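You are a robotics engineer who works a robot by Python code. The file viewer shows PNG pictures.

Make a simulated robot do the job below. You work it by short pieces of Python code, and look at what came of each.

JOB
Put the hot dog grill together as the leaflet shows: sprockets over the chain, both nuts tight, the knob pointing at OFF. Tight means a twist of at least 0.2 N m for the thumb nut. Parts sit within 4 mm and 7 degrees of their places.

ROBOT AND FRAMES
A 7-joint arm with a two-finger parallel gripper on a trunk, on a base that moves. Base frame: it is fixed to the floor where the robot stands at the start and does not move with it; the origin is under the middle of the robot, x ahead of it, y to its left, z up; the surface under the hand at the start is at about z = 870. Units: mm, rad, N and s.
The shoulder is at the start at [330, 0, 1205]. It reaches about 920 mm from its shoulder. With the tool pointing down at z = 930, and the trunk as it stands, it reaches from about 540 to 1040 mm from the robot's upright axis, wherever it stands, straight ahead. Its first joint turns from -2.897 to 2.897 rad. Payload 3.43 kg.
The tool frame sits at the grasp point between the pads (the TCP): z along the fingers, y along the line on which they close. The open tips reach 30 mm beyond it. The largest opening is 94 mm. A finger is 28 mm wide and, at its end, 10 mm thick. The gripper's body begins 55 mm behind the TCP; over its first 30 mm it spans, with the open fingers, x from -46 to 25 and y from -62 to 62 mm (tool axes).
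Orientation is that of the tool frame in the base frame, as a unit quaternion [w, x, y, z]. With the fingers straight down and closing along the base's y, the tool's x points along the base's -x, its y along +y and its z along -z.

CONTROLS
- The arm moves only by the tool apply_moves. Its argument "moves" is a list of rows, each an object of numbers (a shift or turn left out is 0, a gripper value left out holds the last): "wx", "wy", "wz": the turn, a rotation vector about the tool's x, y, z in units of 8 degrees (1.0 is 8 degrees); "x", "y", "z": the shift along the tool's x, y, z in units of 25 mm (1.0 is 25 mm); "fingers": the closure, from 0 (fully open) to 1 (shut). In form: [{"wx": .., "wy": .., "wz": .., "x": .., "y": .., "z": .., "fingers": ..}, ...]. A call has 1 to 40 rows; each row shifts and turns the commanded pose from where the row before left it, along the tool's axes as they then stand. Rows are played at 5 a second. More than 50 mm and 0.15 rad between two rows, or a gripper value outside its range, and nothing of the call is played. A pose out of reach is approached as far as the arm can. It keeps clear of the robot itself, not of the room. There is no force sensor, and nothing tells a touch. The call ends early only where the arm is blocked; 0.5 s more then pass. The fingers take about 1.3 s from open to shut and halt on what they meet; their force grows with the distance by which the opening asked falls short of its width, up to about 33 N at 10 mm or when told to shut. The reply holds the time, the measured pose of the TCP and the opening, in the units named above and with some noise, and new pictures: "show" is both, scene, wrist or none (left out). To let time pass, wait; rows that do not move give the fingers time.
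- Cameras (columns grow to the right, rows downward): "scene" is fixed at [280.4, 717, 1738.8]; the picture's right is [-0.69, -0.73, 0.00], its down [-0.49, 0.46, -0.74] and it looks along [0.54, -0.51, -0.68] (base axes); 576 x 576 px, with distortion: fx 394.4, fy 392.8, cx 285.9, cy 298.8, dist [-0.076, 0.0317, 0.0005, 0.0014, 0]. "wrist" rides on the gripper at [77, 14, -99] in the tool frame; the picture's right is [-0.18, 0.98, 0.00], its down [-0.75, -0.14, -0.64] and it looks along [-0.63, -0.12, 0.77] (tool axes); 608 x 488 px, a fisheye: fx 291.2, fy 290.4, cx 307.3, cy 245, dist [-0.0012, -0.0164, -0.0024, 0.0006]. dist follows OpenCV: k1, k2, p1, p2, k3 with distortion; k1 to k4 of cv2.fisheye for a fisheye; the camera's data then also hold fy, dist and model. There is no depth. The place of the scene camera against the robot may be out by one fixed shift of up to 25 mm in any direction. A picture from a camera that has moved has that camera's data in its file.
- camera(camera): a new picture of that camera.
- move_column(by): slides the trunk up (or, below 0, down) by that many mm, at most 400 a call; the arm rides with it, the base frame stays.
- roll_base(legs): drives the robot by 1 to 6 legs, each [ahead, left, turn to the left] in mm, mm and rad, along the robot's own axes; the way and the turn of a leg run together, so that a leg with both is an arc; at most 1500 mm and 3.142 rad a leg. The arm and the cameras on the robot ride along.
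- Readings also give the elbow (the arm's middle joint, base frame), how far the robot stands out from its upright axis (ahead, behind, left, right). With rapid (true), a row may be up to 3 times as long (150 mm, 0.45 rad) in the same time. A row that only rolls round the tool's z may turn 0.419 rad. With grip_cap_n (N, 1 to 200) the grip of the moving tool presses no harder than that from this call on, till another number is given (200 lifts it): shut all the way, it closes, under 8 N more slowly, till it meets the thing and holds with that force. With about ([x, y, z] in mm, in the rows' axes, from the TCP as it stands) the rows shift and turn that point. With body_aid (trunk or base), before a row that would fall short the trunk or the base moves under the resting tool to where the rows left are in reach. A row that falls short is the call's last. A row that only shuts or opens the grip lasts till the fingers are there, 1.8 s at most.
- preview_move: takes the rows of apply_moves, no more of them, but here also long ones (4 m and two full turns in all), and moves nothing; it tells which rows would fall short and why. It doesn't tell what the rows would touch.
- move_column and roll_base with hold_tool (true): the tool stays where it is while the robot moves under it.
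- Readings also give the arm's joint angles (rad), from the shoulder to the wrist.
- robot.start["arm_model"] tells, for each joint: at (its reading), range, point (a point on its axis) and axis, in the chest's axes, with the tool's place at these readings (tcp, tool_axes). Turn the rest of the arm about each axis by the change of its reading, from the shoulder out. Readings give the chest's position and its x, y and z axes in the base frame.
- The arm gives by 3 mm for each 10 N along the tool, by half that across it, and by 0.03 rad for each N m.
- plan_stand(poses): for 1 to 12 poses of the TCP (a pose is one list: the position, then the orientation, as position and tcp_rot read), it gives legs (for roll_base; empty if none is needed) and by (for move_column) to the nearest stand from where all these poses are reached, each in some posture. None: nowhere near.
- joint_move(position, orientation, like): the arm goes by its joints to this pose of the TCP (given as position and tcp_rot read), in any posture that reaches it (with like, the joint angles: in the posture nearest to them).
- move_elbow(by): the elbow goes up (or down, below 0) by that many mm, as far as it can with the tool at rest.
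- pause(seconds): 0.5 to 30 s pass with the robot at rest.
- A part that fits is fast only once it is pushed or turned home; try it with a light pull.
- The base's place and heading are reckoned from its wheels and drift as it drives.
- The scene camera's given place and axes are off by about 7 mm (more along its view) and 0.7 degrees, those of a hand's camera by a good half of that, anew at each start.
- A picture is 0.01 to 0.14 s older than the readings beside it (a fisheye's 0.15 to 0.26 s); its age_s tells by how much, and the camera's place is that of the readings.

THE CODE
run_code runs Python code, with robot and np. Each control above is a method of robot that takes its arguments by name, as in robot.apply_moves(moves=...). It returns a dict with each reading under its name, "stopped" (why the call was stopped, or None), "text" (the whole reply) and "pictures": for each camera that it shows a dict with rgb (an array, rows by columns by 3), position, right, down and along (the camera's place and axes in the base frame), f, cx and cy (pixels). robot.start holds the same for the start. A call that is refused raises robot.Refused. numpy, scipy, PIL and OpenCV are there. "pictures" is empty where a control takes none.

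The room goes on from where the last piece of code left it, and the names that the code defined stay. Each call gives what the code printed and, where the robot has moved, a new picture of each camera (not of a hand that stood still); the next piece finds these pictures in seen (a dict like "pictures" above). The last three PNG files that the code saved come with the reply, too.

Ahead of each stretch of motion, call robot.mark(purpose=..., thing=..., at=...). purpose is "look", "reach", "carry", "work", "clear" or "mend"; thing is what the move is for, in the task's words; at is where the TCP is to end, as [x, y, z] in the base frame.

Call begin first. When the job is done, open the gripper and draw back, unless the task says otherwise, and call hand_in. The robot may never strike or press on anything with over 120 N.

Request:
begin()

```text
The code runs in /workdir/runs/start0.
clock: 0.0
position: [640.3, 137.5, 1259.5]
tcp_rot: [0.0, 0.0, 1.0, 0.0]
grip_width: 94.0
joint angles: [0.539, 1.805, -1.007, 1.878, -1.138, 2.011, -1.637]
elbow: [651.2, -156.9, 1311.4]
trunk travel left (down, up): [-400.0, 210.0]
robot x, y, heading: [2.9, 4.2, 0.003]
stands out: [760.0, 450.0, 290.0, 290.0]
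chest position: [330.5, -0.0, 1204.3]
chest axes: [[1.0, 0.0, -0.0002], [0.0, 1.0, 0.0], [0.0002, 0.0, 1.0]]
at 0 s; pictures: scene, wrist
```

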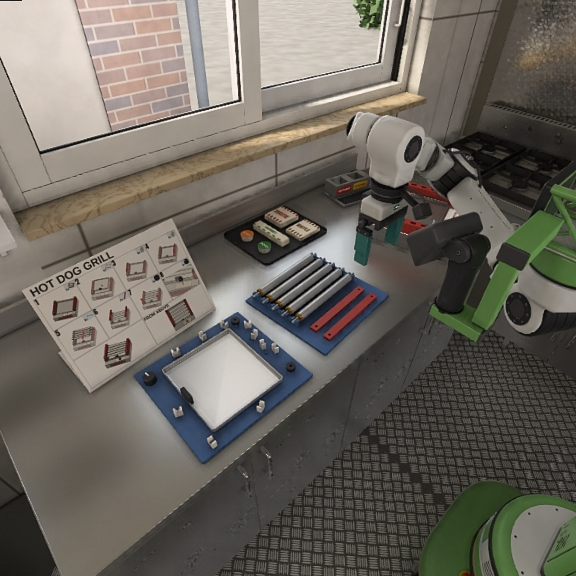

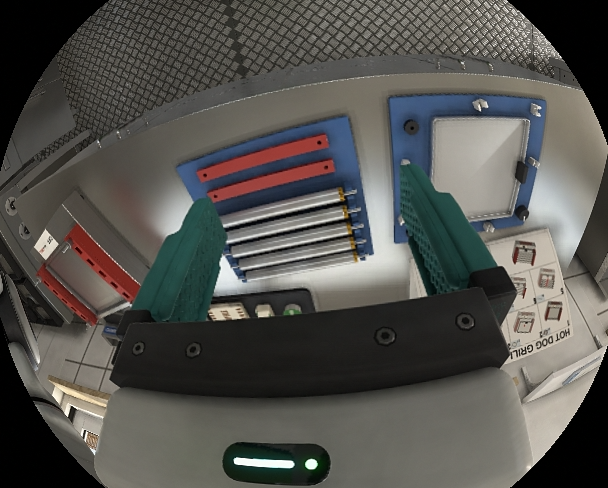

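```python
import cv2, os, json
from PIL import Image
print(os.getcwd(), os.listdir('.'))
s=robot.start
print({k:v for k,v in s.items() if k not in('pictures',)})
for k,p in s['pictures'].items():
    print(k,{a:b for a,b in p.items() if a!='rgb'})
sc=s['pictures']['scene']['rgb']
Image.fromarray(sc[200:400,10:230]).resize((1320,1200),Image.LANCZOS).save('a.png')
Image.fromarray(sc[180:480,120:420]).resize((1200,1200),Image.LANCZOS).save('b.png')
Image.fromarray(s['pictures']['wrist']['rgb']).resize((1520,1220),Image.LANCZOS).save('c.png')
```

```text
/workdir/runs/start0 ['now.json', '.link', '.new', '.mark', '.shown', 'printed.txt', 'pics']
{'stopped': None, 'text': 'clock: 0.0\nposition: [640.3, 137.5, 1259.5]\ntcp_rot: [0.0, 0.0, 1.0, 0.0]\ngrip_width: 94.0\njoint angles: [0.539, 1.805, -1.007, 1.878, -1.138, 2.011, -1.637]\nelbow: [651.2, -156.9, 1311.4]\ntrunk travel left (down, up): [-400.0, 210.0]\nrobot x, y, heading: [2.9, 4.2, 0.003]\nstands out: [760.0, 450.0, 290.0, 290.0]\nchest position: [330.5, -0.0, 1204.3]\nchest axes: [[1.0, 0.0, -0.0002], [0.0, 1.0, 0.0], [0.0002, 0.0, 1.0]]', 'clock': 0.0, 'position': [640.3, 137.5, 1259.5], 'tcp_rot': [0.0, 0.0, 1.0, 0.0], 'grip_width': 94.0, 'joint angles': [0.539, 1.805, -1.007, 1.878, -1.138, 2.011, -1.637], 'elbow': [651.2, -156.9, 1311.4], 'trunk travel left (down, up)': [-400.0, 210.0], 'robot x, y, heading': [2.9, 4.2, 0.003], 'stands out': [760.0, 450.0, 290.0, 290.0], 'chest position': [330.5, -0.0, 1204.3], 'chest axes': [[1.0, 0.0, -0.0002], [0.0, 1.0, 0.0], [0.0002, 0.0, 1.0]], 'arm_model': {'at': [0.53913, 1.80554, -1.00618, 1.87815, -1.13865, 2.00992, -1.6366], 'range': [[-2.86234, 2.86234], [-1.15192, 2.16421], [-2.56563, 2.56563], [0.03491, 2.56563], [-2.86234, 2.86234], [-2.00713, 2.00713], [-3.00197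, 3.00197]], 'point': [[-0.3, 0.0, 100.3], [-0.2, 0.0, 0.3], [92.6, -55.6, 26.2], [321.6, -155.7, 106.1], [361.4, -69.5, 165.2], [310.2, 136.7, 260.4], [310.2, 136.7, 190.4]], 'axis': [[0.0002, 0.0, -1.0], [-0.5135, -0.8581, -0.0001], [0.8345, -0.4994, 0.2327], [-0.4435, -0.3582, 0.8216], [0.0592, 0.9029, 0.4257], [-0.9979, 0.0655, -0.0002], [0.0003, 0.0005, -1.0]], 'slides': [False, False, False, False, False, False, False], 'tcp': [310.2, 136.8, 55.4], 'tool_axes': [[-1.0, -0.0003, -0.0003], [-0.0003, 1.0, 0.0005], [0.0003, 0.0005, -1.0]]}}
scene {'position': array([ 280.4,  717. , 1738.8]), 'right': array([-0.6862, -0.7274,  0.    ]), 'down': array([-0.4918,  0.464 , -0.7368]), 'along': array([ 0.5359, -0.5056, -0.6761]), 'f': 394.4, 'cx': 285.9, 'cy': 298.8, 'fy': 392.8, 'dist': array([-0.076 ,  0.0317,  0.0005,  0.0014,  0.    ]), 'model': 'radial', 'age_s': 0.077}
wrist {'position': array([ 563.5,  151.8, 1359.9]), 'right': array([1.843e-01, 9.829e-01, 1.000e-04]), 'down': array([ 0.7535, -0.1413,  0.6421]), 'along': array([ 0.6311, -0.1182, -0.7666]), 'f': 291.2, 'cx': 307.3, 'cy': 245.0, 'fy': 290.4, 'dist': array([-0.0012, -0.0164, -0.0024,  0.0006]), 'model': 'fisheye', 'age_s': 0.218}
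at 0 s; pictures: a.png, b.png, c.png
```

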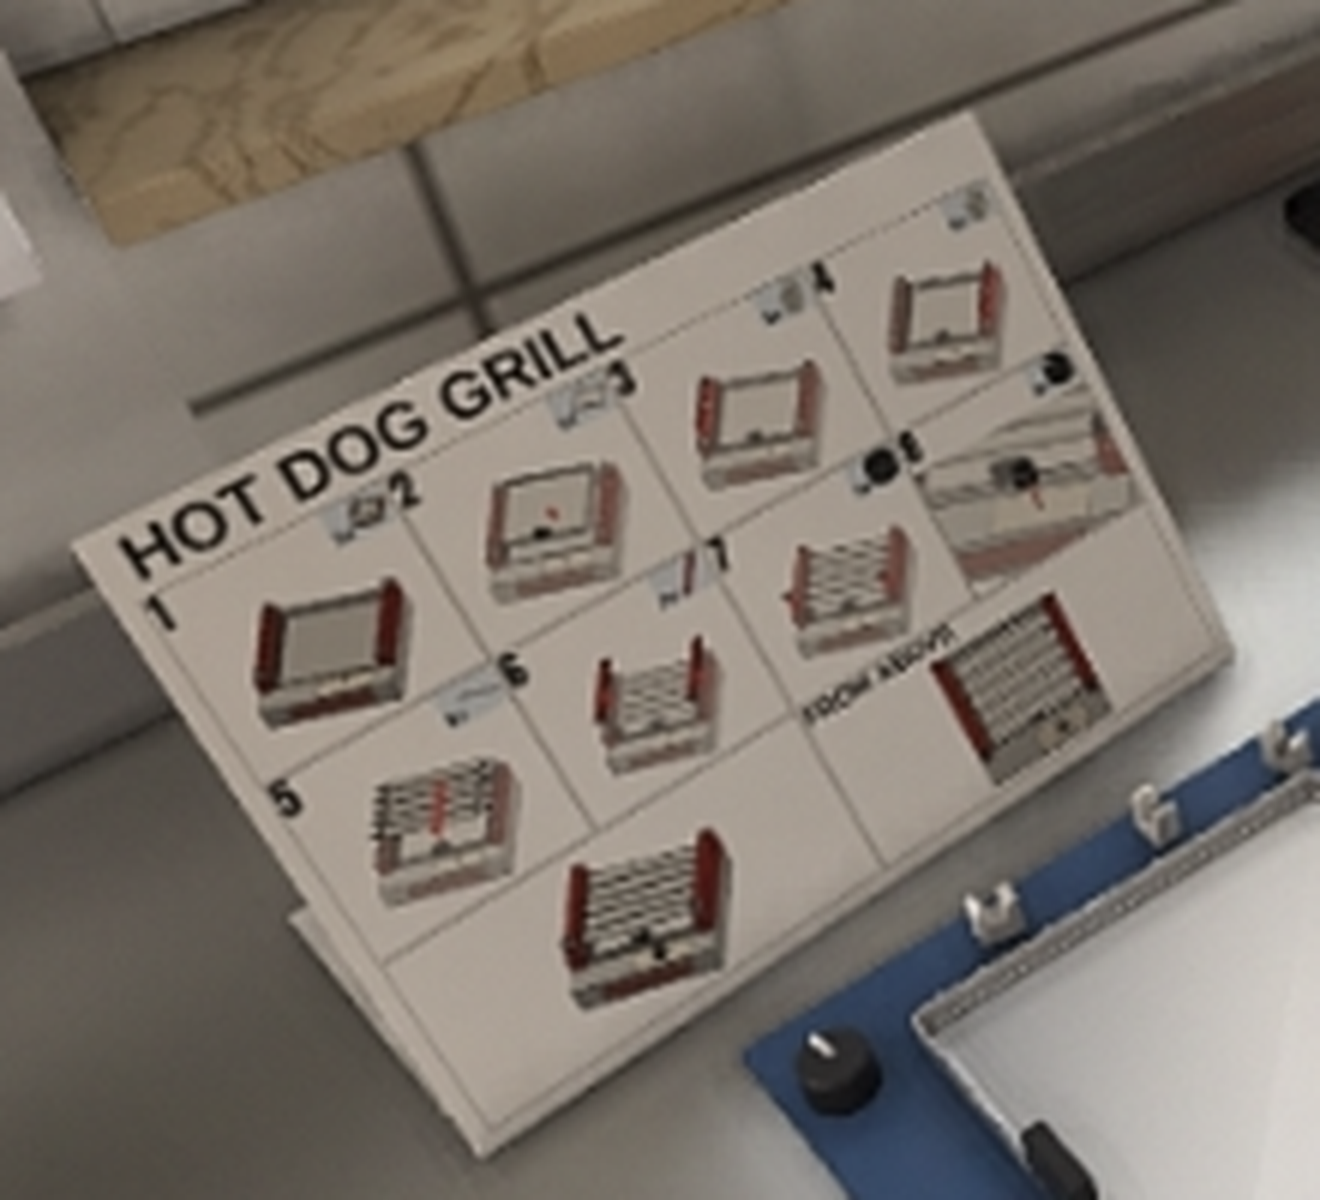

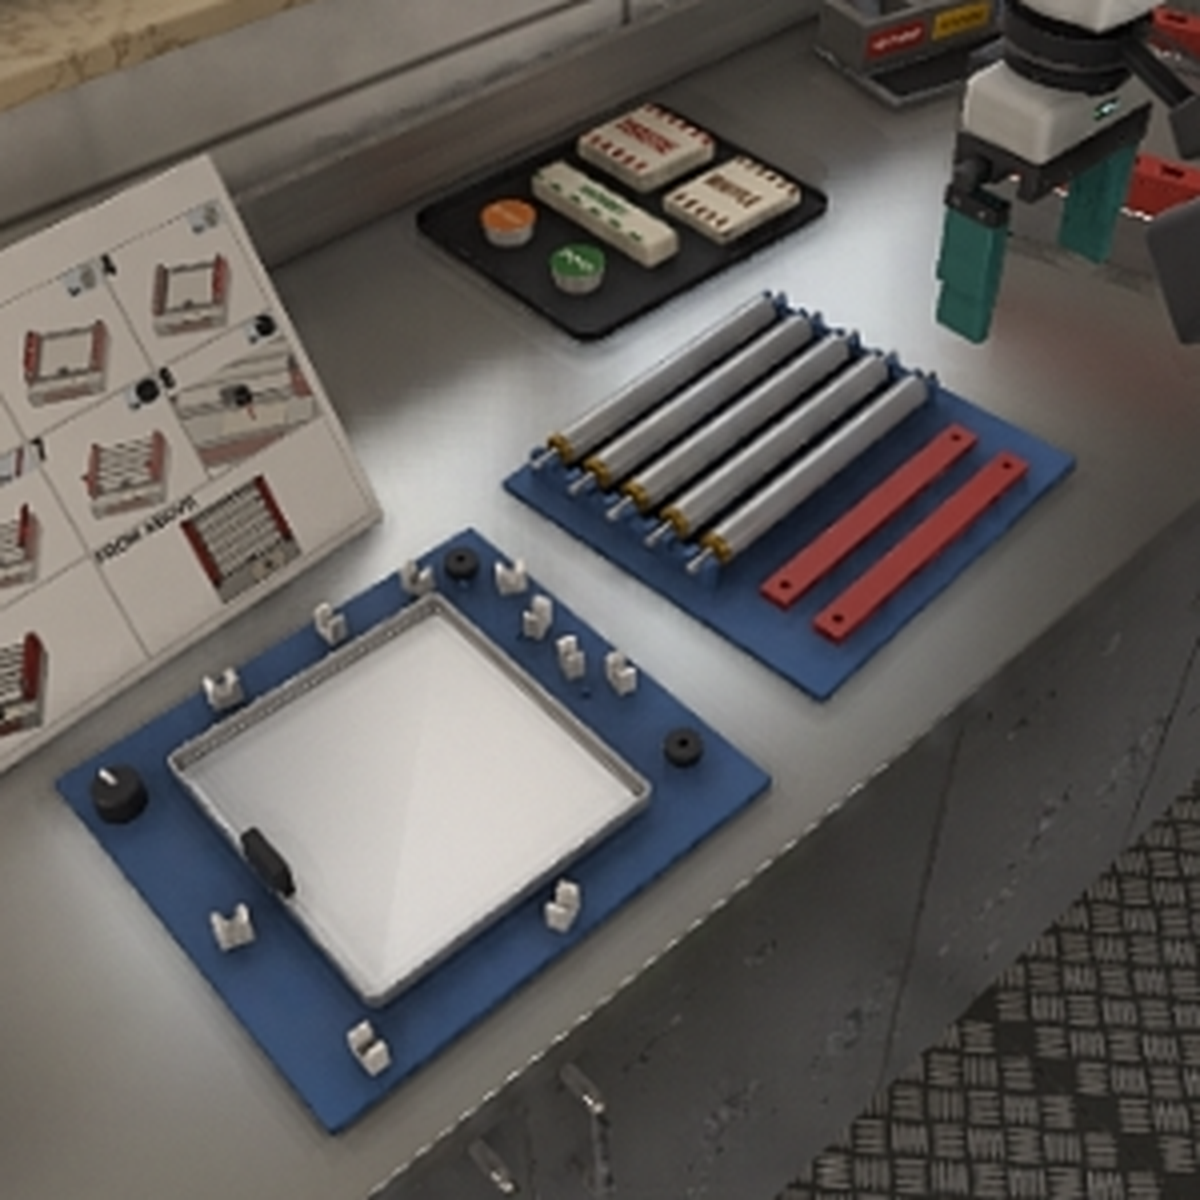

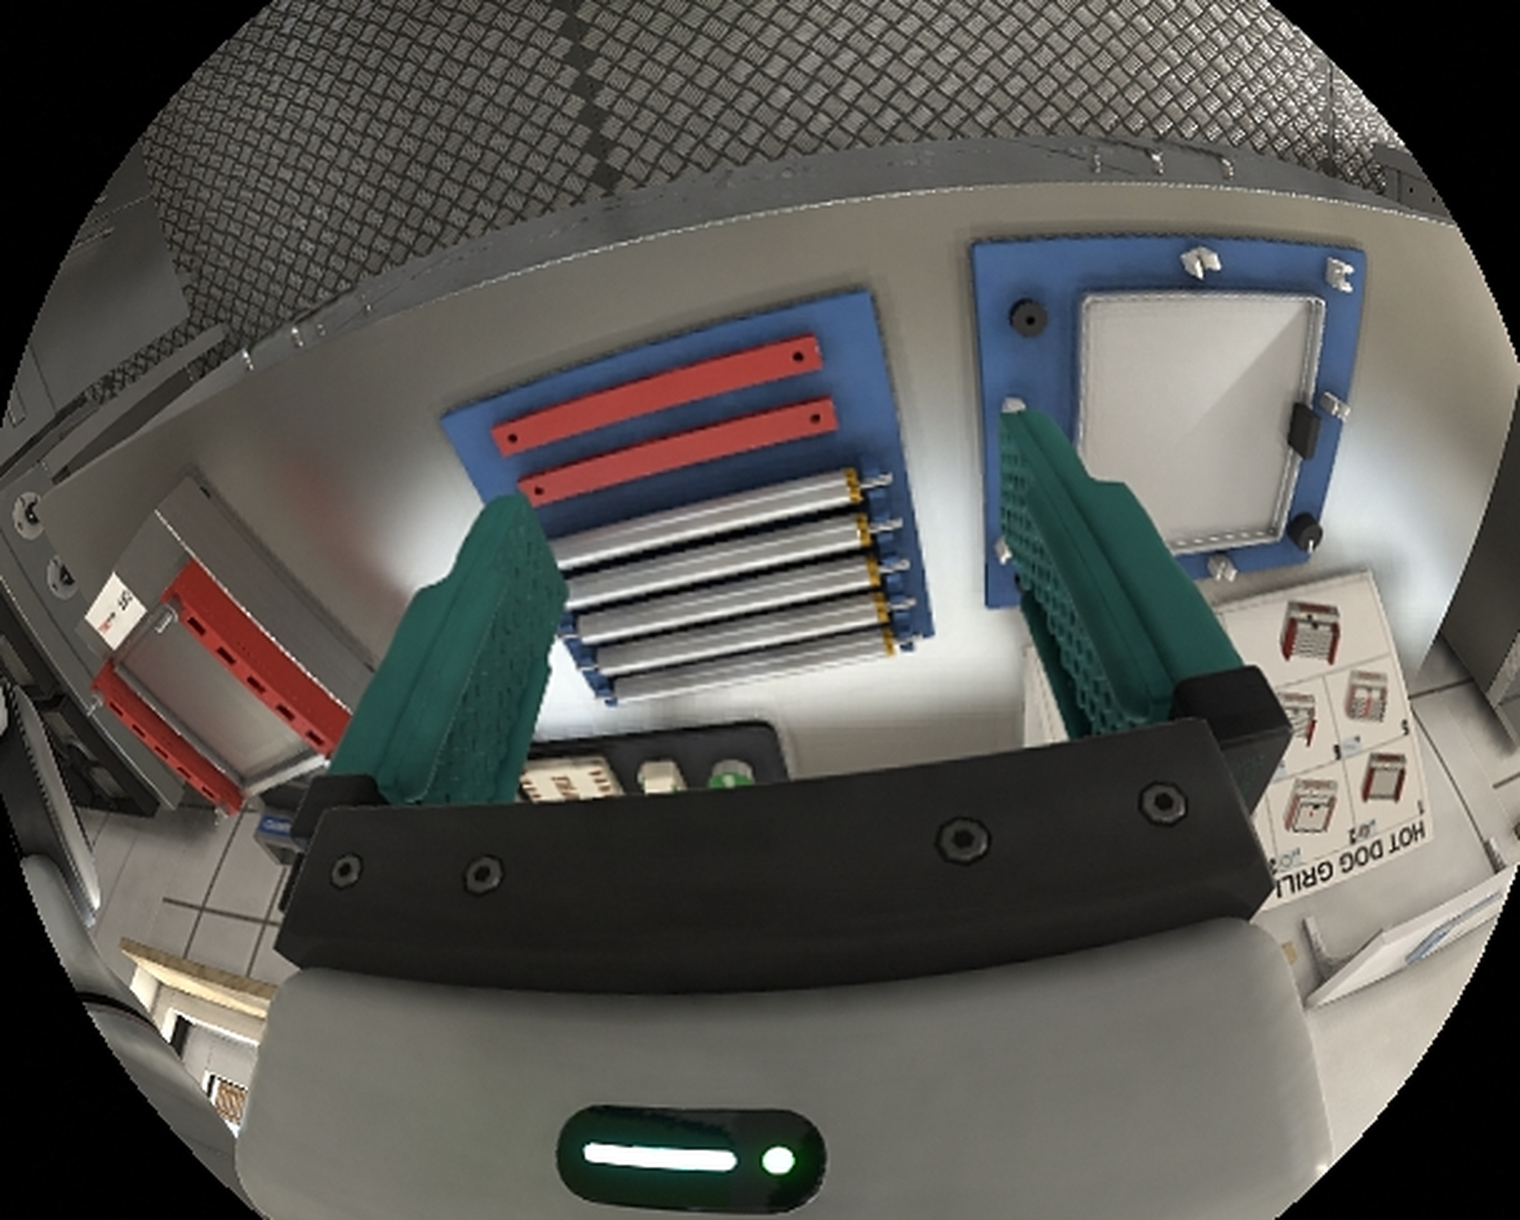

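```python
import time
lib = r'''
import numpy as np, cv2, pickle
from PIL import Image, ImageDraw
from scipy.spatial.transform import Rotation as Rot
def q2R(q): return Rot.from_quat([q[1],q[2],q[3],q[0]]).as_matrix()
def R2q(R):
    q=Rot.from_matrix(R).as_quat(); return [float(q[3]),float(q[0]),float(q[1]),float(q[2])]
def camR(p): return np.array([p['right'],p['down'],p['along']],float)
def proj(p,P):
    P=np.asarray(P,float); sh=P.shape[:-1]
    X=(P.reshape(-1,3)-p['position'])@camR(p).T
    d=p['dist']
    if p['model']=='fisheye':
        r=np.hypot(X[:,0],X[:,1])+1e-12; th=np.arctan2(r,X[:,2])
        td=th*(1+d[0]*th**2+d[1]*th**4+d[2]*th**6+d[3]*th**8)
        x=X[:,0]/r*td; y=X[:,1]/r*td
    else:
        a=X[:,0]/X[:,2]; b=X[:,1]/X[:,2]; r2=a*a+b*b
        k=1+d[0]*r2+d[1]*r2**2+d[4]*r2**3
        x=a*k+2*d[2]*a*b+d[3]*(r2+2*a*a); y=b*k+d[2]*(r2+2*b*b)+2*d[3]*a*b
    return np.stack([p['f']*x+p['cx'],p['fy']*y+p['cy']],-1).reshape(sh+(2,))
def ray(p,uv):
    uv=np.asarray(uv,float).reshape(-1,2)
    x=(uv[:,0]-p['cx'])/p['f']; y=(uv[:,1]-p['cy'])/p['fy']; d=p['dist']
    if p['model']=='fisheye':
        td=np.hypot(x,y)+1e-12; th=td.copy()
        for i in range(30):
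            th=td/(1+d[0]*th**2+d[1]*th**4+d[2]*th**6+d[3]*th**8)
        v=np.stack([np.sin(th)*x/td,np.sin(th)*y/td,np.cos(th)],-1)
    else:
        a=x.copy();b=y.copy()
        for i in range(30):
            r2=a*a+b*b;k=1+d[0]*r2+d[1]*r2**2+d[4]*r2**3
            a,b=(x-2*d[2]*a*b-d[3]*(r2+2*a*a))/k,(y-d[2]*(r2+2*b*b)-2*d[3]*a*b)/k
        v=np.stack([a,b,np.ones_like(a)],-1)
    v=v@camR(p); v/=np.linalg.norm(v,axis=1,keepdims=True)
    return v
def onz(p,uv,z):
    v=ray(p,uv); t=(z-p['position'][2])/v[:,2]
    o=p['position']+v*t[:,None]
    return o[0] if len(o)==1 else o
def tri(obs):
    A=np.zeros((3,3));b=np.zeros(3)
    for p,uv in obs:
        v=ray(p,uv)[0]; M=np.eye(3)-np.outer(v,v); A+=M; b+=M@p['position']
    X=np.linalg.solve(A,b)
    return X,[np.round(proj(p,X)-np.array(uv),1).tolist() for p,uv in obs]
def plane(p,O,ex,ey,w,h,s,interp=cv2.INTER_CUBIC):
    u,v=np.meshgrid(np.arange(int(w*s))/s,np.arange(int(h*s))/s)
    P=np.array(O,float)+u[...,None]*np.array(ex,float)+v[...,None]*np.array(ey,float)
    m=proj(p,P).astype(np.float32)
    return cv2.remap(p['rgb'],m[...,0],m[...,1],interp)
def top(p,x0,x1,y0,y1,z,s,grid=None,gain=1.0):
    # up = +x, left = +y
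    im=plane(p,[x1,y1,z],[0,-1,0],[-1,0,0],y1-y0,x1-x0,s)
    im=np.clip(im.astype(float)*gain,0,255).astype(np.uint8)
    if grid:
        for x in np.arange(np.ceil(x0/grid)*grid,x1,grid):
            r=int(round((x1-x)*s)); cv2.line(im,(0,r),(12,r),(255,255,0),1); cv2.putText(im,str(int(x)),(14,r+4),0,0.45,(255,255,0),1)
            for y in np.arange(np.ceil(y0/grid)*grid,y1,grid):
                c=int(round((y1-y)*s)); cv2.drawMarker(im,(c,r),(0,255,255),cv2.MARKER_CROSS,5,1)
        for y in np.arange(np.ceil(y0/grid)*grid,y1,grid):
            c=int(round((y1-y)*s)); cv2.line(im,(c,0),(c,12),(255,255,0),1); cv2.putText(im,str(int(y)),(c-14,26),0,0.45,(255,255,0),1)
    return im
def crop(p,u0,u1,v0,v1,s,grid=20,gain=1.0,pts=None,gamma=1.0):
    rgb=p['rgb'] if isinstance(p,dict) else p
    u,v=np.meshgrid(u0+np.arange(int((u1-u0)*s))/s,v0+np.arange(int((v1-v0)*s))/s)
    im=cv2.remap(rgb,u.astype(np.float32),v.astype(np.float32),cv2.INTER_CUBIC)
    im=np.clip(255*(np.clip(im.astype(float)*gain,0,255)/255)**gamma,0,255).astype(np.uint8)
    if grid:
        for a in np.arange(np.ceil(u0/grid)*grid,u1,grid):
            c=int(round((a-u0)*s)); cv2.line(im,(c,0),(c,10),(255,255,0),1); cv2.putText(im,str(int(a)),(c-14,24),0,0.45,(255,255,0),1)
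        for b in np.arange(np.ceil(v0/grid)*grid,v1,grid):
            r=int(round((b-v0)*s)); cv2.line(im,(0,r),(10,r),(255,255,0),1); cv2.putText(im,str(int(b)),(12,r+4),0,0.45,(255,255,0),1)
    if pts is not None:
        for q in np.asarray(pts).reshape(-1,2):
            cv2.drawMarker(im,(int(round((q[0]-u0)*s)),int(round((q[1]-v0)*s))),(0,255,0),cv2.MARKER_CROSS,9,1)
    return im
def save(im,n): Image.fromarray(im).save(n)
'''
open('lib.py','w').write(lib); exec(lib)
np.set_printoptions(precision=1,suppress=True,linewidth=160)
def avgcam(c,n=6):
    ps=[robot.camera(camera=c) for i in range(n)]
    p=dict(ps[-1]['pictures'][c]); 
    p['rgb']=np.mean([q['pictures'][c]['rgb'].astype(float) for q in ps],0).round().astype(np.uint8)
    p['pos_all']=np.array([q['pictures'][c]['position'] for q in ps])
    return p,ps
S0,ps=avgcam('scene',6)
print(ps[-1]['text'])
W0,ps=avgcam('wrist',6)
print(ps[-1]['text']); print(W0['pos_all'])
save(top(S0,450,1150,-650,750,873,1.1,50),'a.png')
save(top(W0,450,1150,-650,750,873,1.1,50),'b.png')
```

```text
taken
taken
[[ 563.5  151.8 1359.9]
 [ 563.5  151.8 1359.9]
 [ 563.5  151.8 1359.9]
 [ 563.5  151.8 1359.9]
 [ 563.5  151.8 1359.9]
 [ 563.5  151.8 1359.9]]
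at 0 s; pictures: a.png, b.png
```

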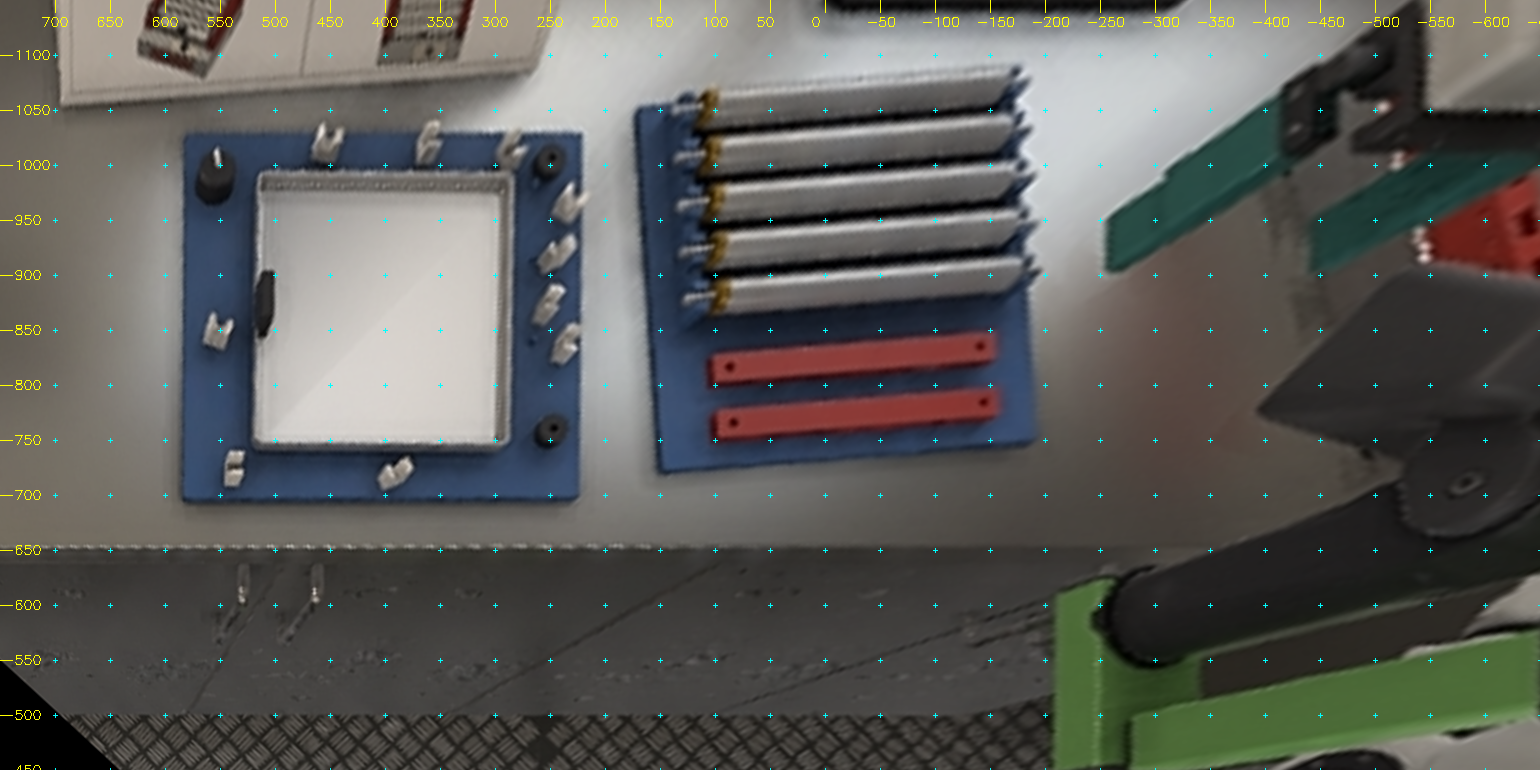

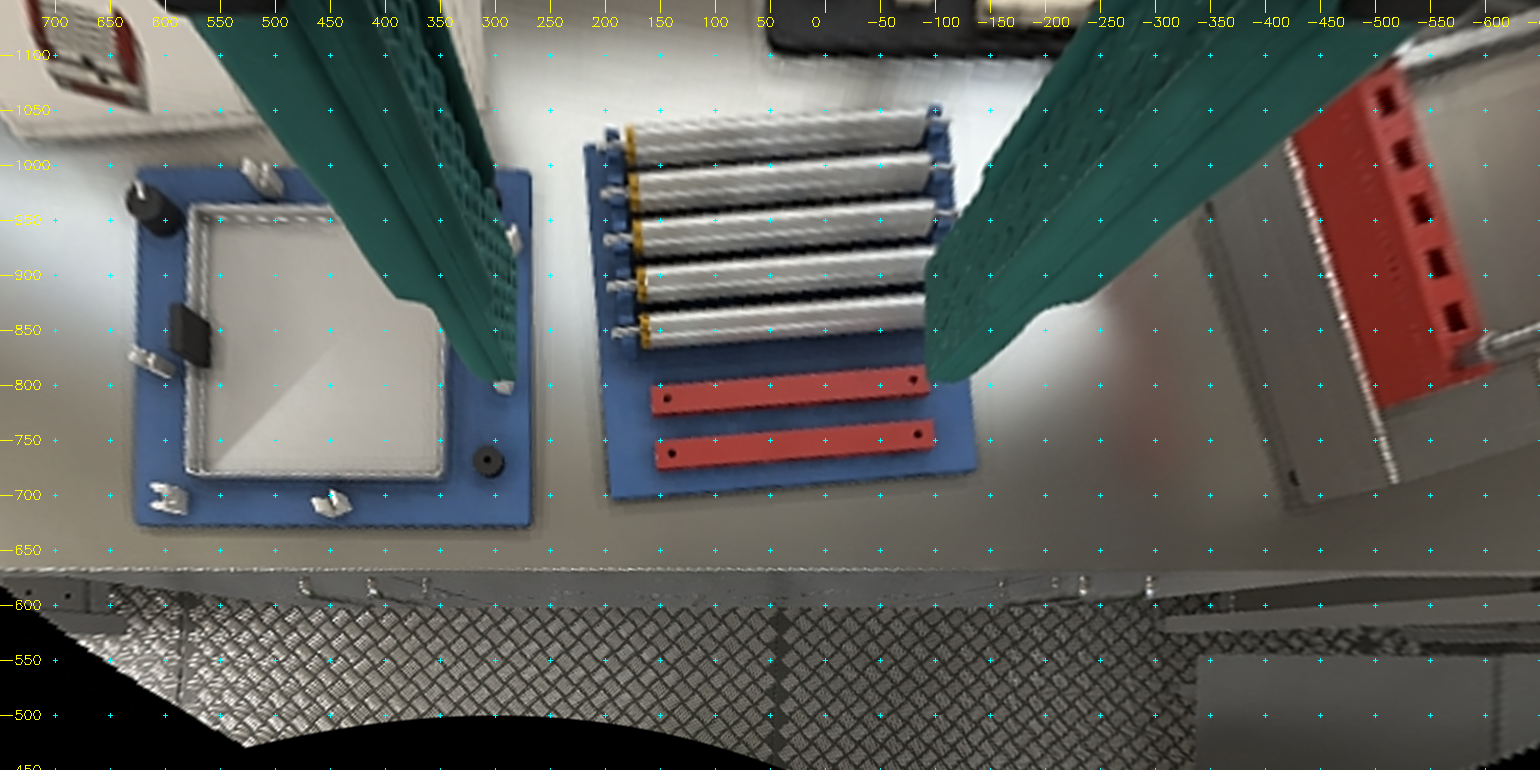

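```python
src=np.float32([[22.3,290.3],[172,219],[215.7,310.5],[90.5,393]])
dst=np.float32([[0,0],[1400,0],[1400,1000],[0,1000]])
H=cv2.getPerspectiveTransform(src,dst)
im=cv2.warpPerspective(S0['rgb'],H,(1400,1000),flags=cv2.INTER_LANCZOS4)
save(np.clip(im*1.35,0,255).astype(np.uint8),'a.png')
save(crop(W0,0,170,170,350,7,20,1.3),'b.png')
save(crop(S0,310,500,140,280,7,20,1.4),'c.png')
```

```text
at 0 s; pictures: a.png, b.png, c.png
```

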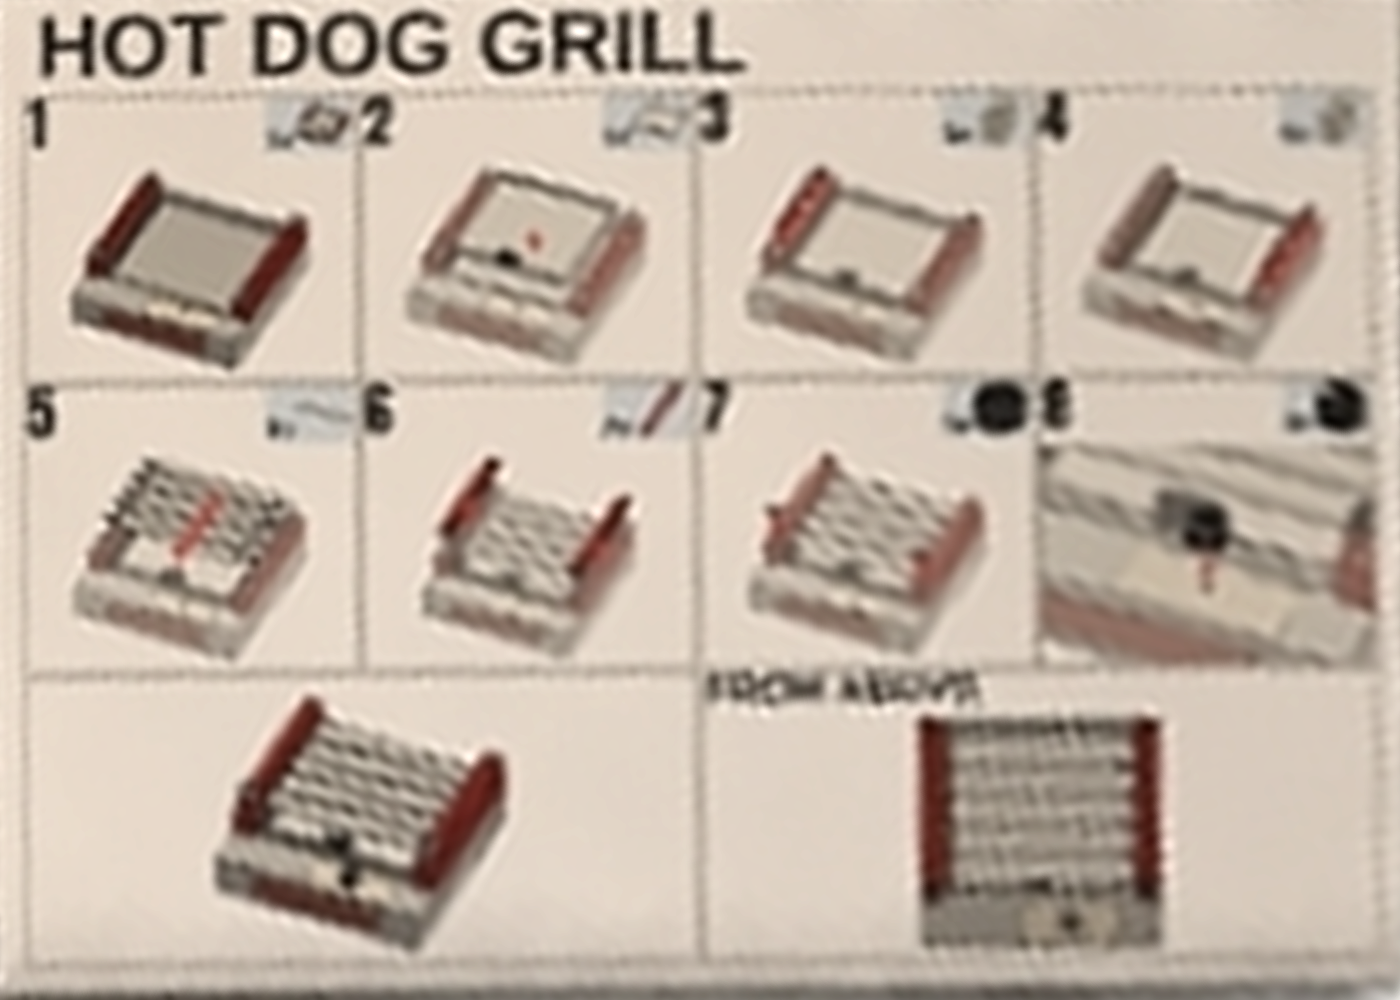

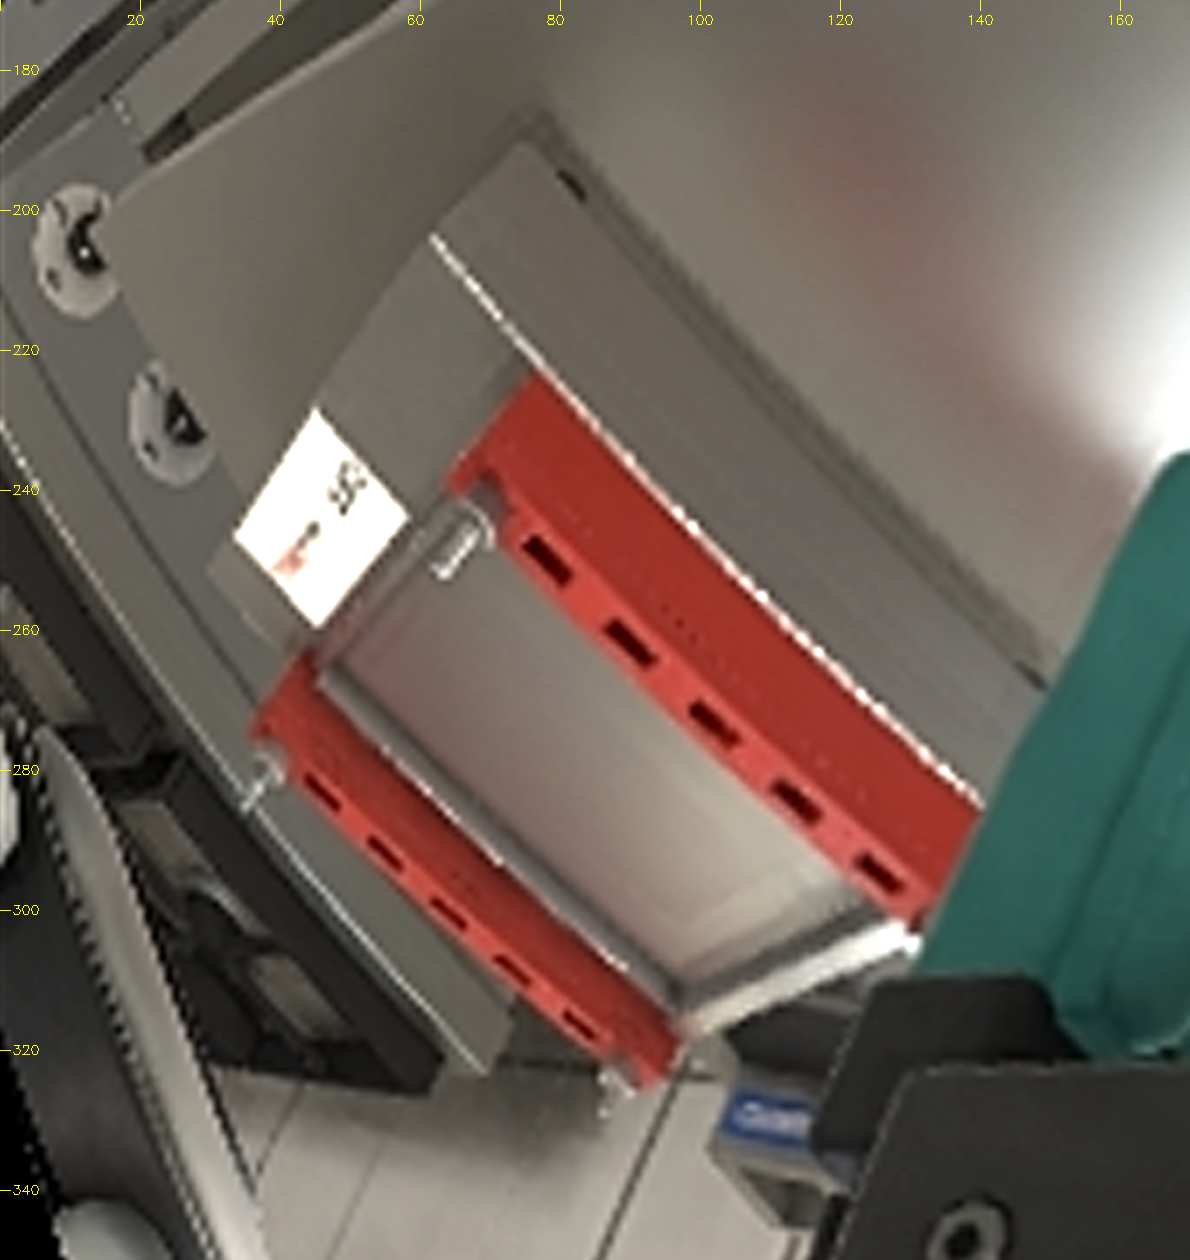

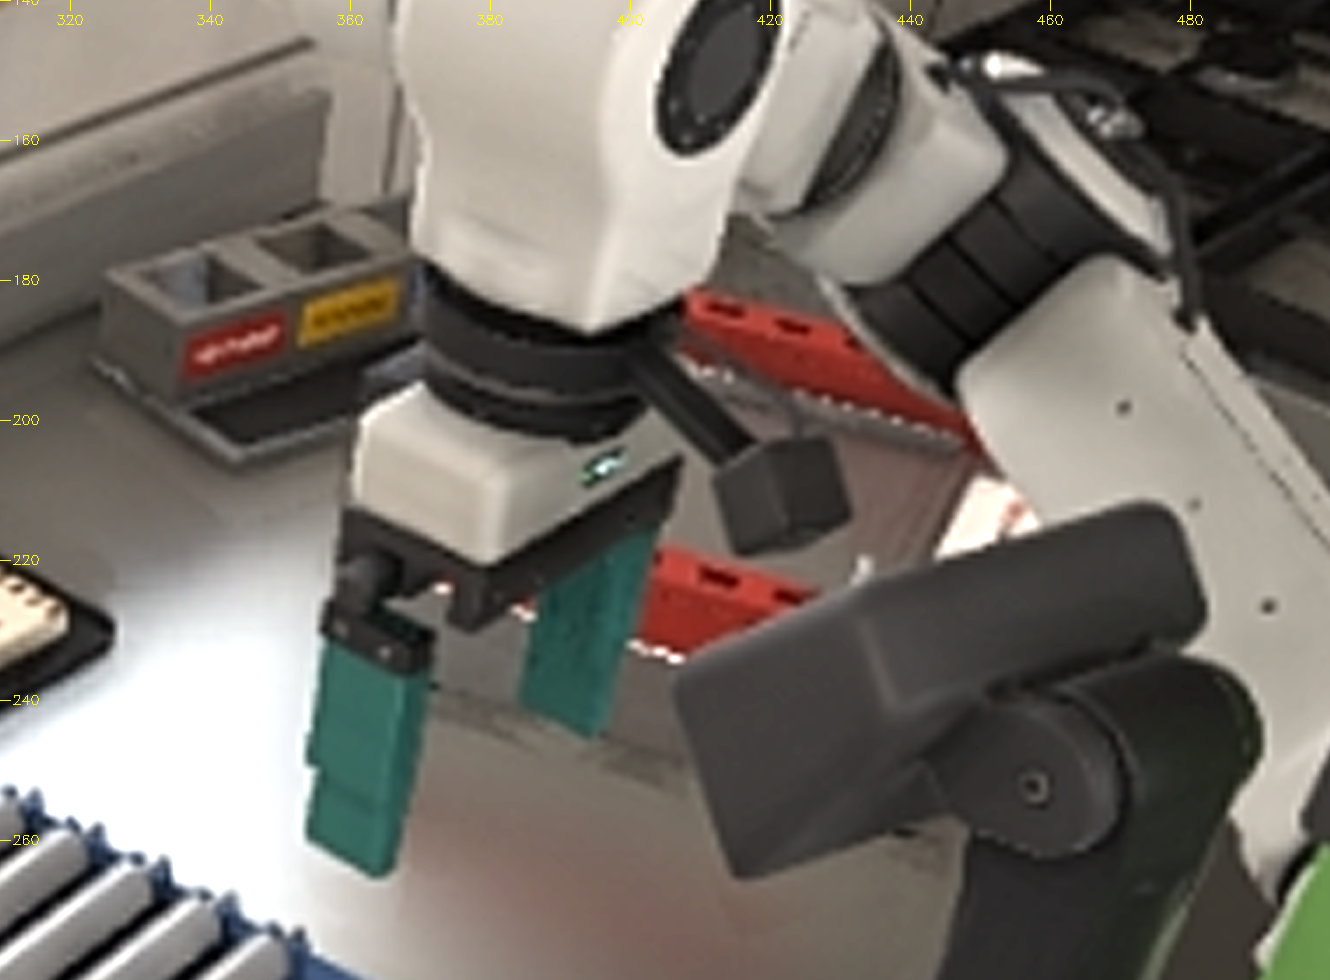

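```python
save(crop(S0,125,325,300,470,7,10,1.2),'a.png')
save(crop(S0,235,400,240,365,8,10,1.2),'b.png')
save(crop(W0,165,560,85,295,4,20,1.2),'c.png')
```

```text
at 0 s; pictures: a.png, b.png, c.png
```

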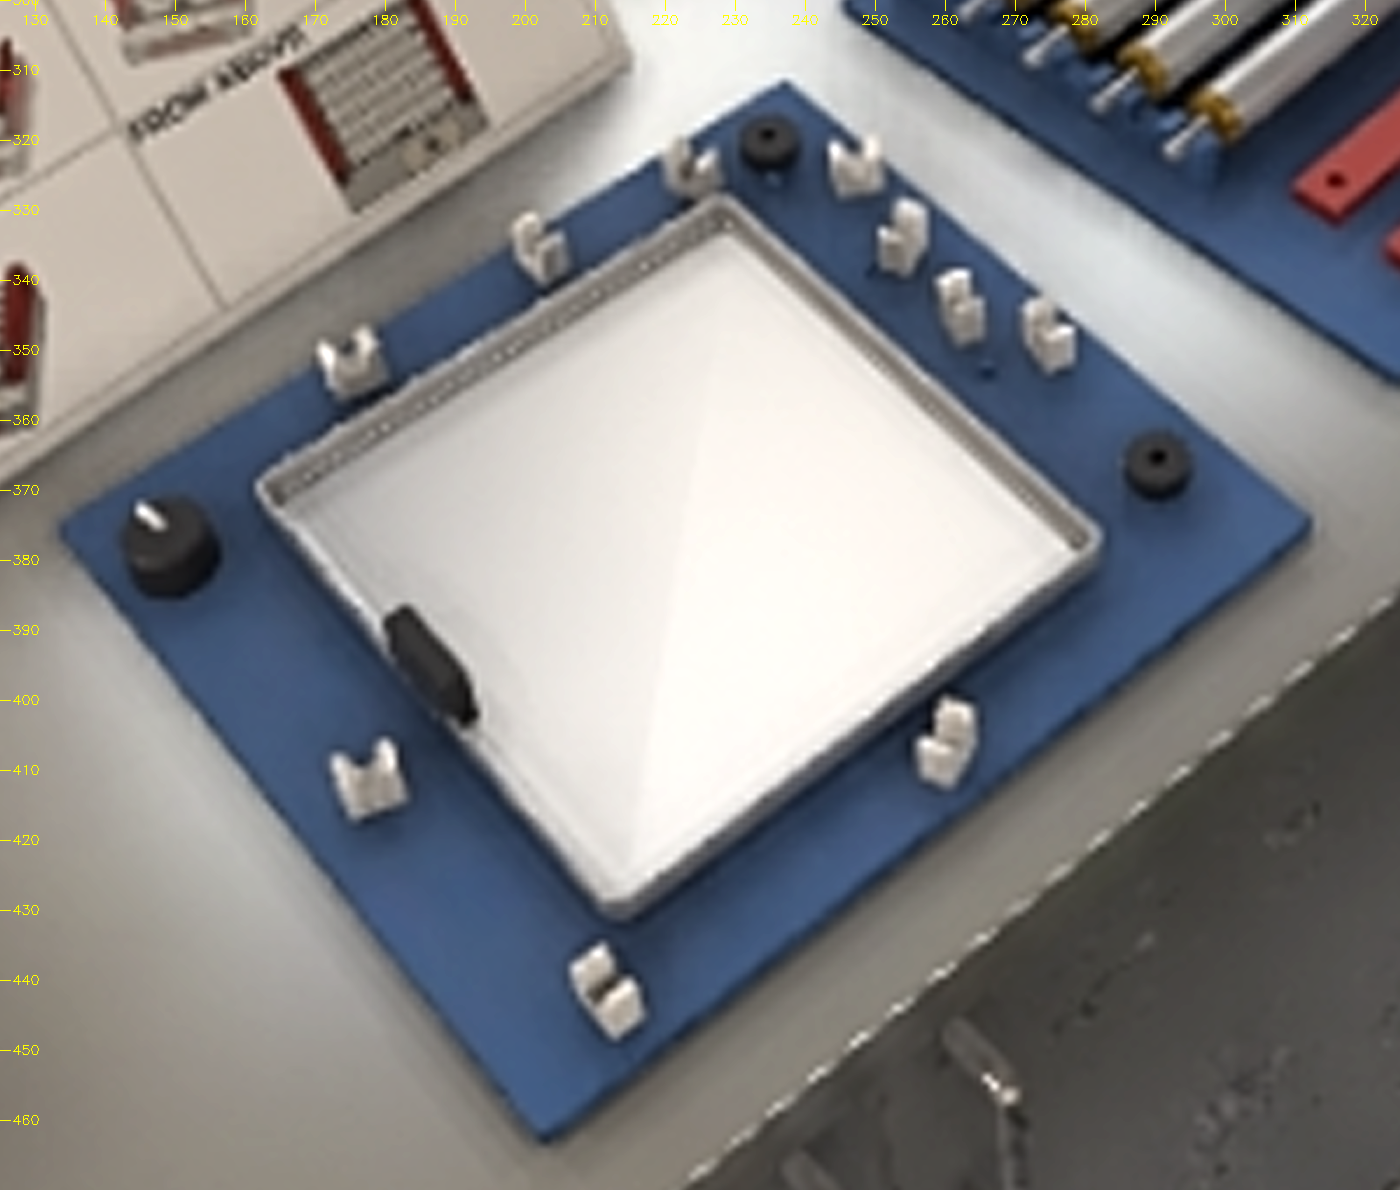

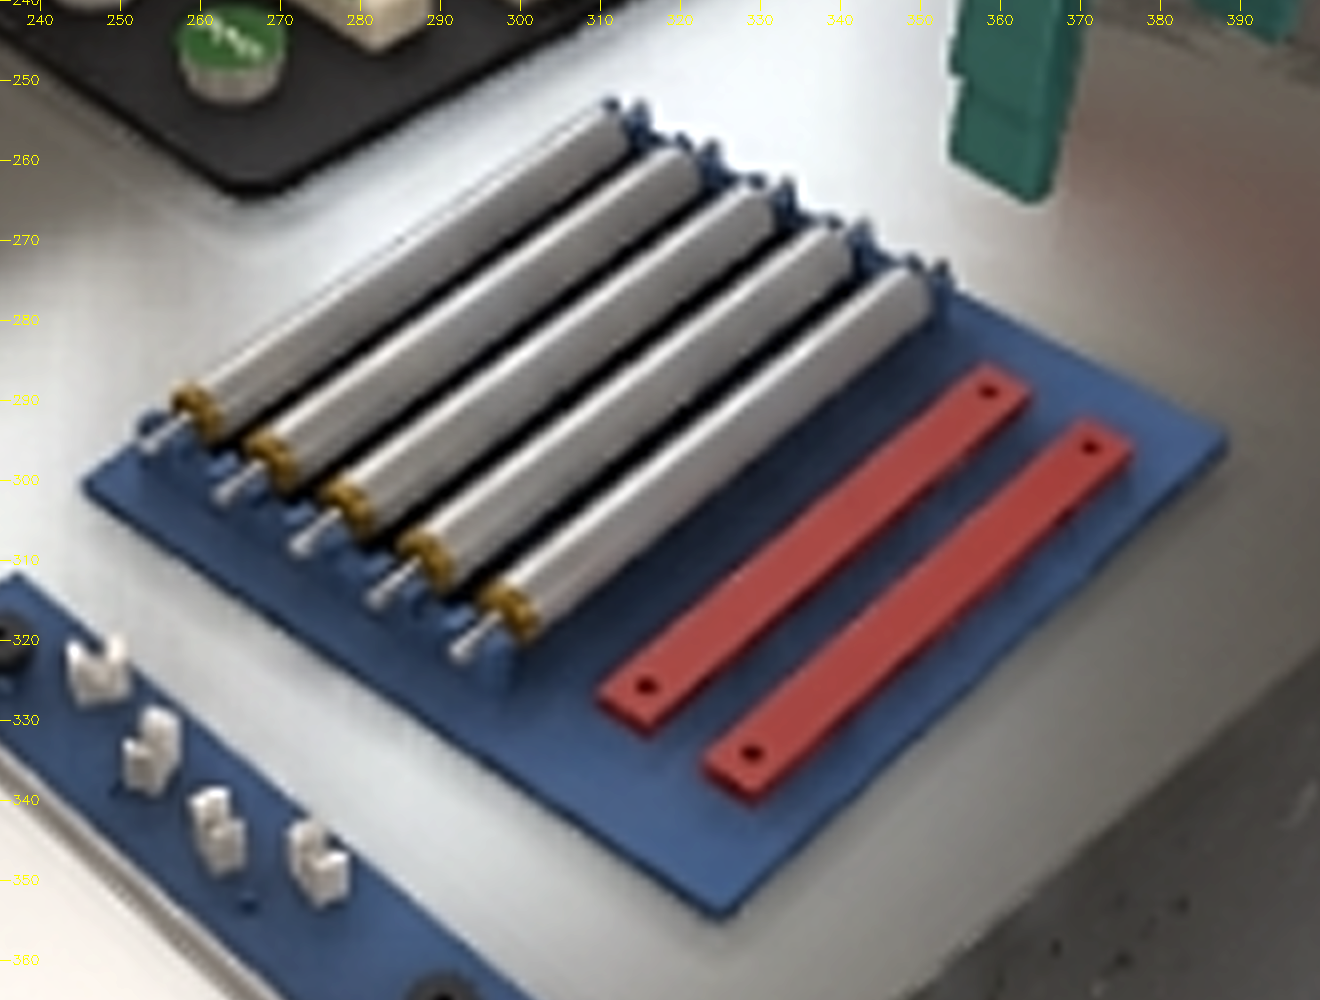

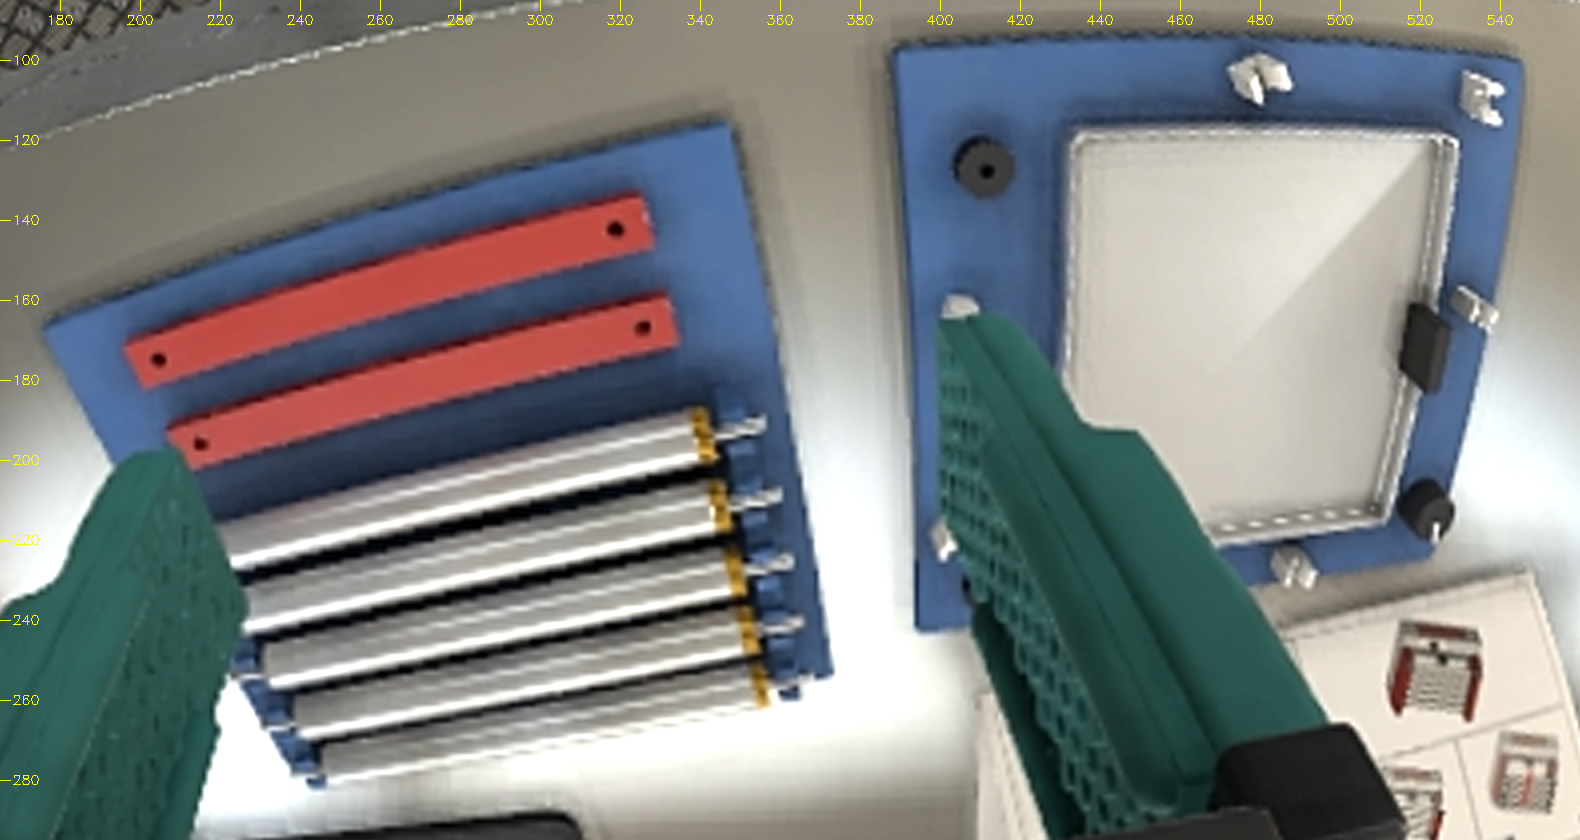

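```python
from scipy.optimize import least_squares
C={'mL_nr':((312.3,374.3),(389,97)),'mL_nl':((202.7,462),(545.2,100.5)),'mL_fl':((133.5,375.5),(524,224)),'mL_fr':((237.2,311.7),(394,242.7)),
'mR_nl':((325,353.5),(347,116.5)),'mR_nr':((388.3,294.3),(176.5,167)),'mR_fl':((245.5,300),(373.2,253.7)),
'c1l':((328.9,334),(319,142.3)),'c1r':((371.2,295.8),(204.6,174.8)),'c2l':((315.8,325.6),(325.7,166.9)),'c2r':((358.6,288.8),(215.2,195.8)),
'nut1':((290.4,365.2),(411.7,127.9)),'studL':((433.5,220.5),(63,252)),'pL1':((422.5,225),(78,250)),'pL2':((412.5,222.5),(90,262))}
def pert(p,d):
    q=dict(p); R=Rot.from_rotvec(np.radians(d[3:6])).as_matrix()
    q['position']=p['position']+d[:3]
    for k in('right','down','along'): q[k]=R@p[k]
    return q
names=list(C)
def res(x):
    s=pert(S0,x[:6]); w=pert(W0,x[6:12]); zm=x[12]; P=x[13:].reshape(-1,3); r=[]
    for n,X in zip(names,P):
        r+=list((proj(s,X)-C[n][0])/0.5)+list((proj(w,X)-C[n][1])/0.5)
        if n[0]=='m': r.append((X[2]-zm)/0.2)
    r+=list(x[:3]/15)+list(x[3:6]/0.5)+list(x[6:9]/2.5)+list(x[9:12]/0.3)+[(zm-873)/8]
    return np.array(r)
x0=np.r_[np.zeros(12),873,np.array([tri([(S0,C[n][0]),(W0,C[n][1])])[0] for n in names]).ravel()]
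o=least_squares(res,x0)
print(o.x[:13],np.abs(o.fun).max())
for n,X in zip(names,o.x[13:].reshape(-1,3)): print(n,X)
S0c=pert(S0,o.x[:6]); W0c=pert(W0,o.x[6:12])
for uv in [(78,250),(90,262),(102,273),(114,284),(125.5,295),(46,283),(55,292),(64,300.5),(73,308.5),(83,316.5)]:
    print(onz(W0c,uv,o.x[-1]))
print('leaflet',onz(S0c,(90.5,393),872),onz(S0c,(215.7,310.5),872))
print('fingertips',proj(S0c,[[640.3,137.5+52,1229.5],[640.3,137.5-52,1229.5]]))
```

```text
[ -5.7  23.1  -7.8   0.3   0.7   0.1   0.2  -0.6  -0.5  -0.2  -0.1  -0.  880.3] 1.5404210279268844
mL_nr [671.9 265.5 880.3]
mL_nl [672.6 613.7 880.3]
mL_fl [989.  615.7 880.4]
mL_fr [989.  264.6 880.3]
mR_nl [697.6 190.8 880.3]
mR_nr [ 723.  -134.7  880.3]
mR_fl [1012.2  215.5  880.3]
c1l [732.4 137.5 891.8]
c1r [748.3 -76.9 894.2]
c2l [780.  141.4 892.2]
c2r [794.9 -71.7 896.2]
nut1 [724.8 296.6 897.4]
studL [ 776.1 -436.8 1007.8]
pL1 [ 752.6 -309.  1053.6]
pL2 [ 802.4 -336.6 1028. ]
[ 768.4 -347.7 1028. ]
[ 802.6 -336.5 1028. ]
[ 835.2 -324.3 1028. ]
[ 868.9 -313.4 1028. ]
[ 904. -305. 1028.]
[ 841.5 -588.5 1028. ]
[ 876.1 -579.1 1028. ]
[ 909.8 -569.3 1028. ]
[ 942.6 -559.  1028. ]
[ 976.6 -545.1 1028. ]
leaflet [1021.4  723.4  872. ] [1046.6  307.1  872. ]
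fingertips [[357.9 262.6]
 [387.8 243. ]]
at 0 s; pictures: none, as the robot has not moved
```

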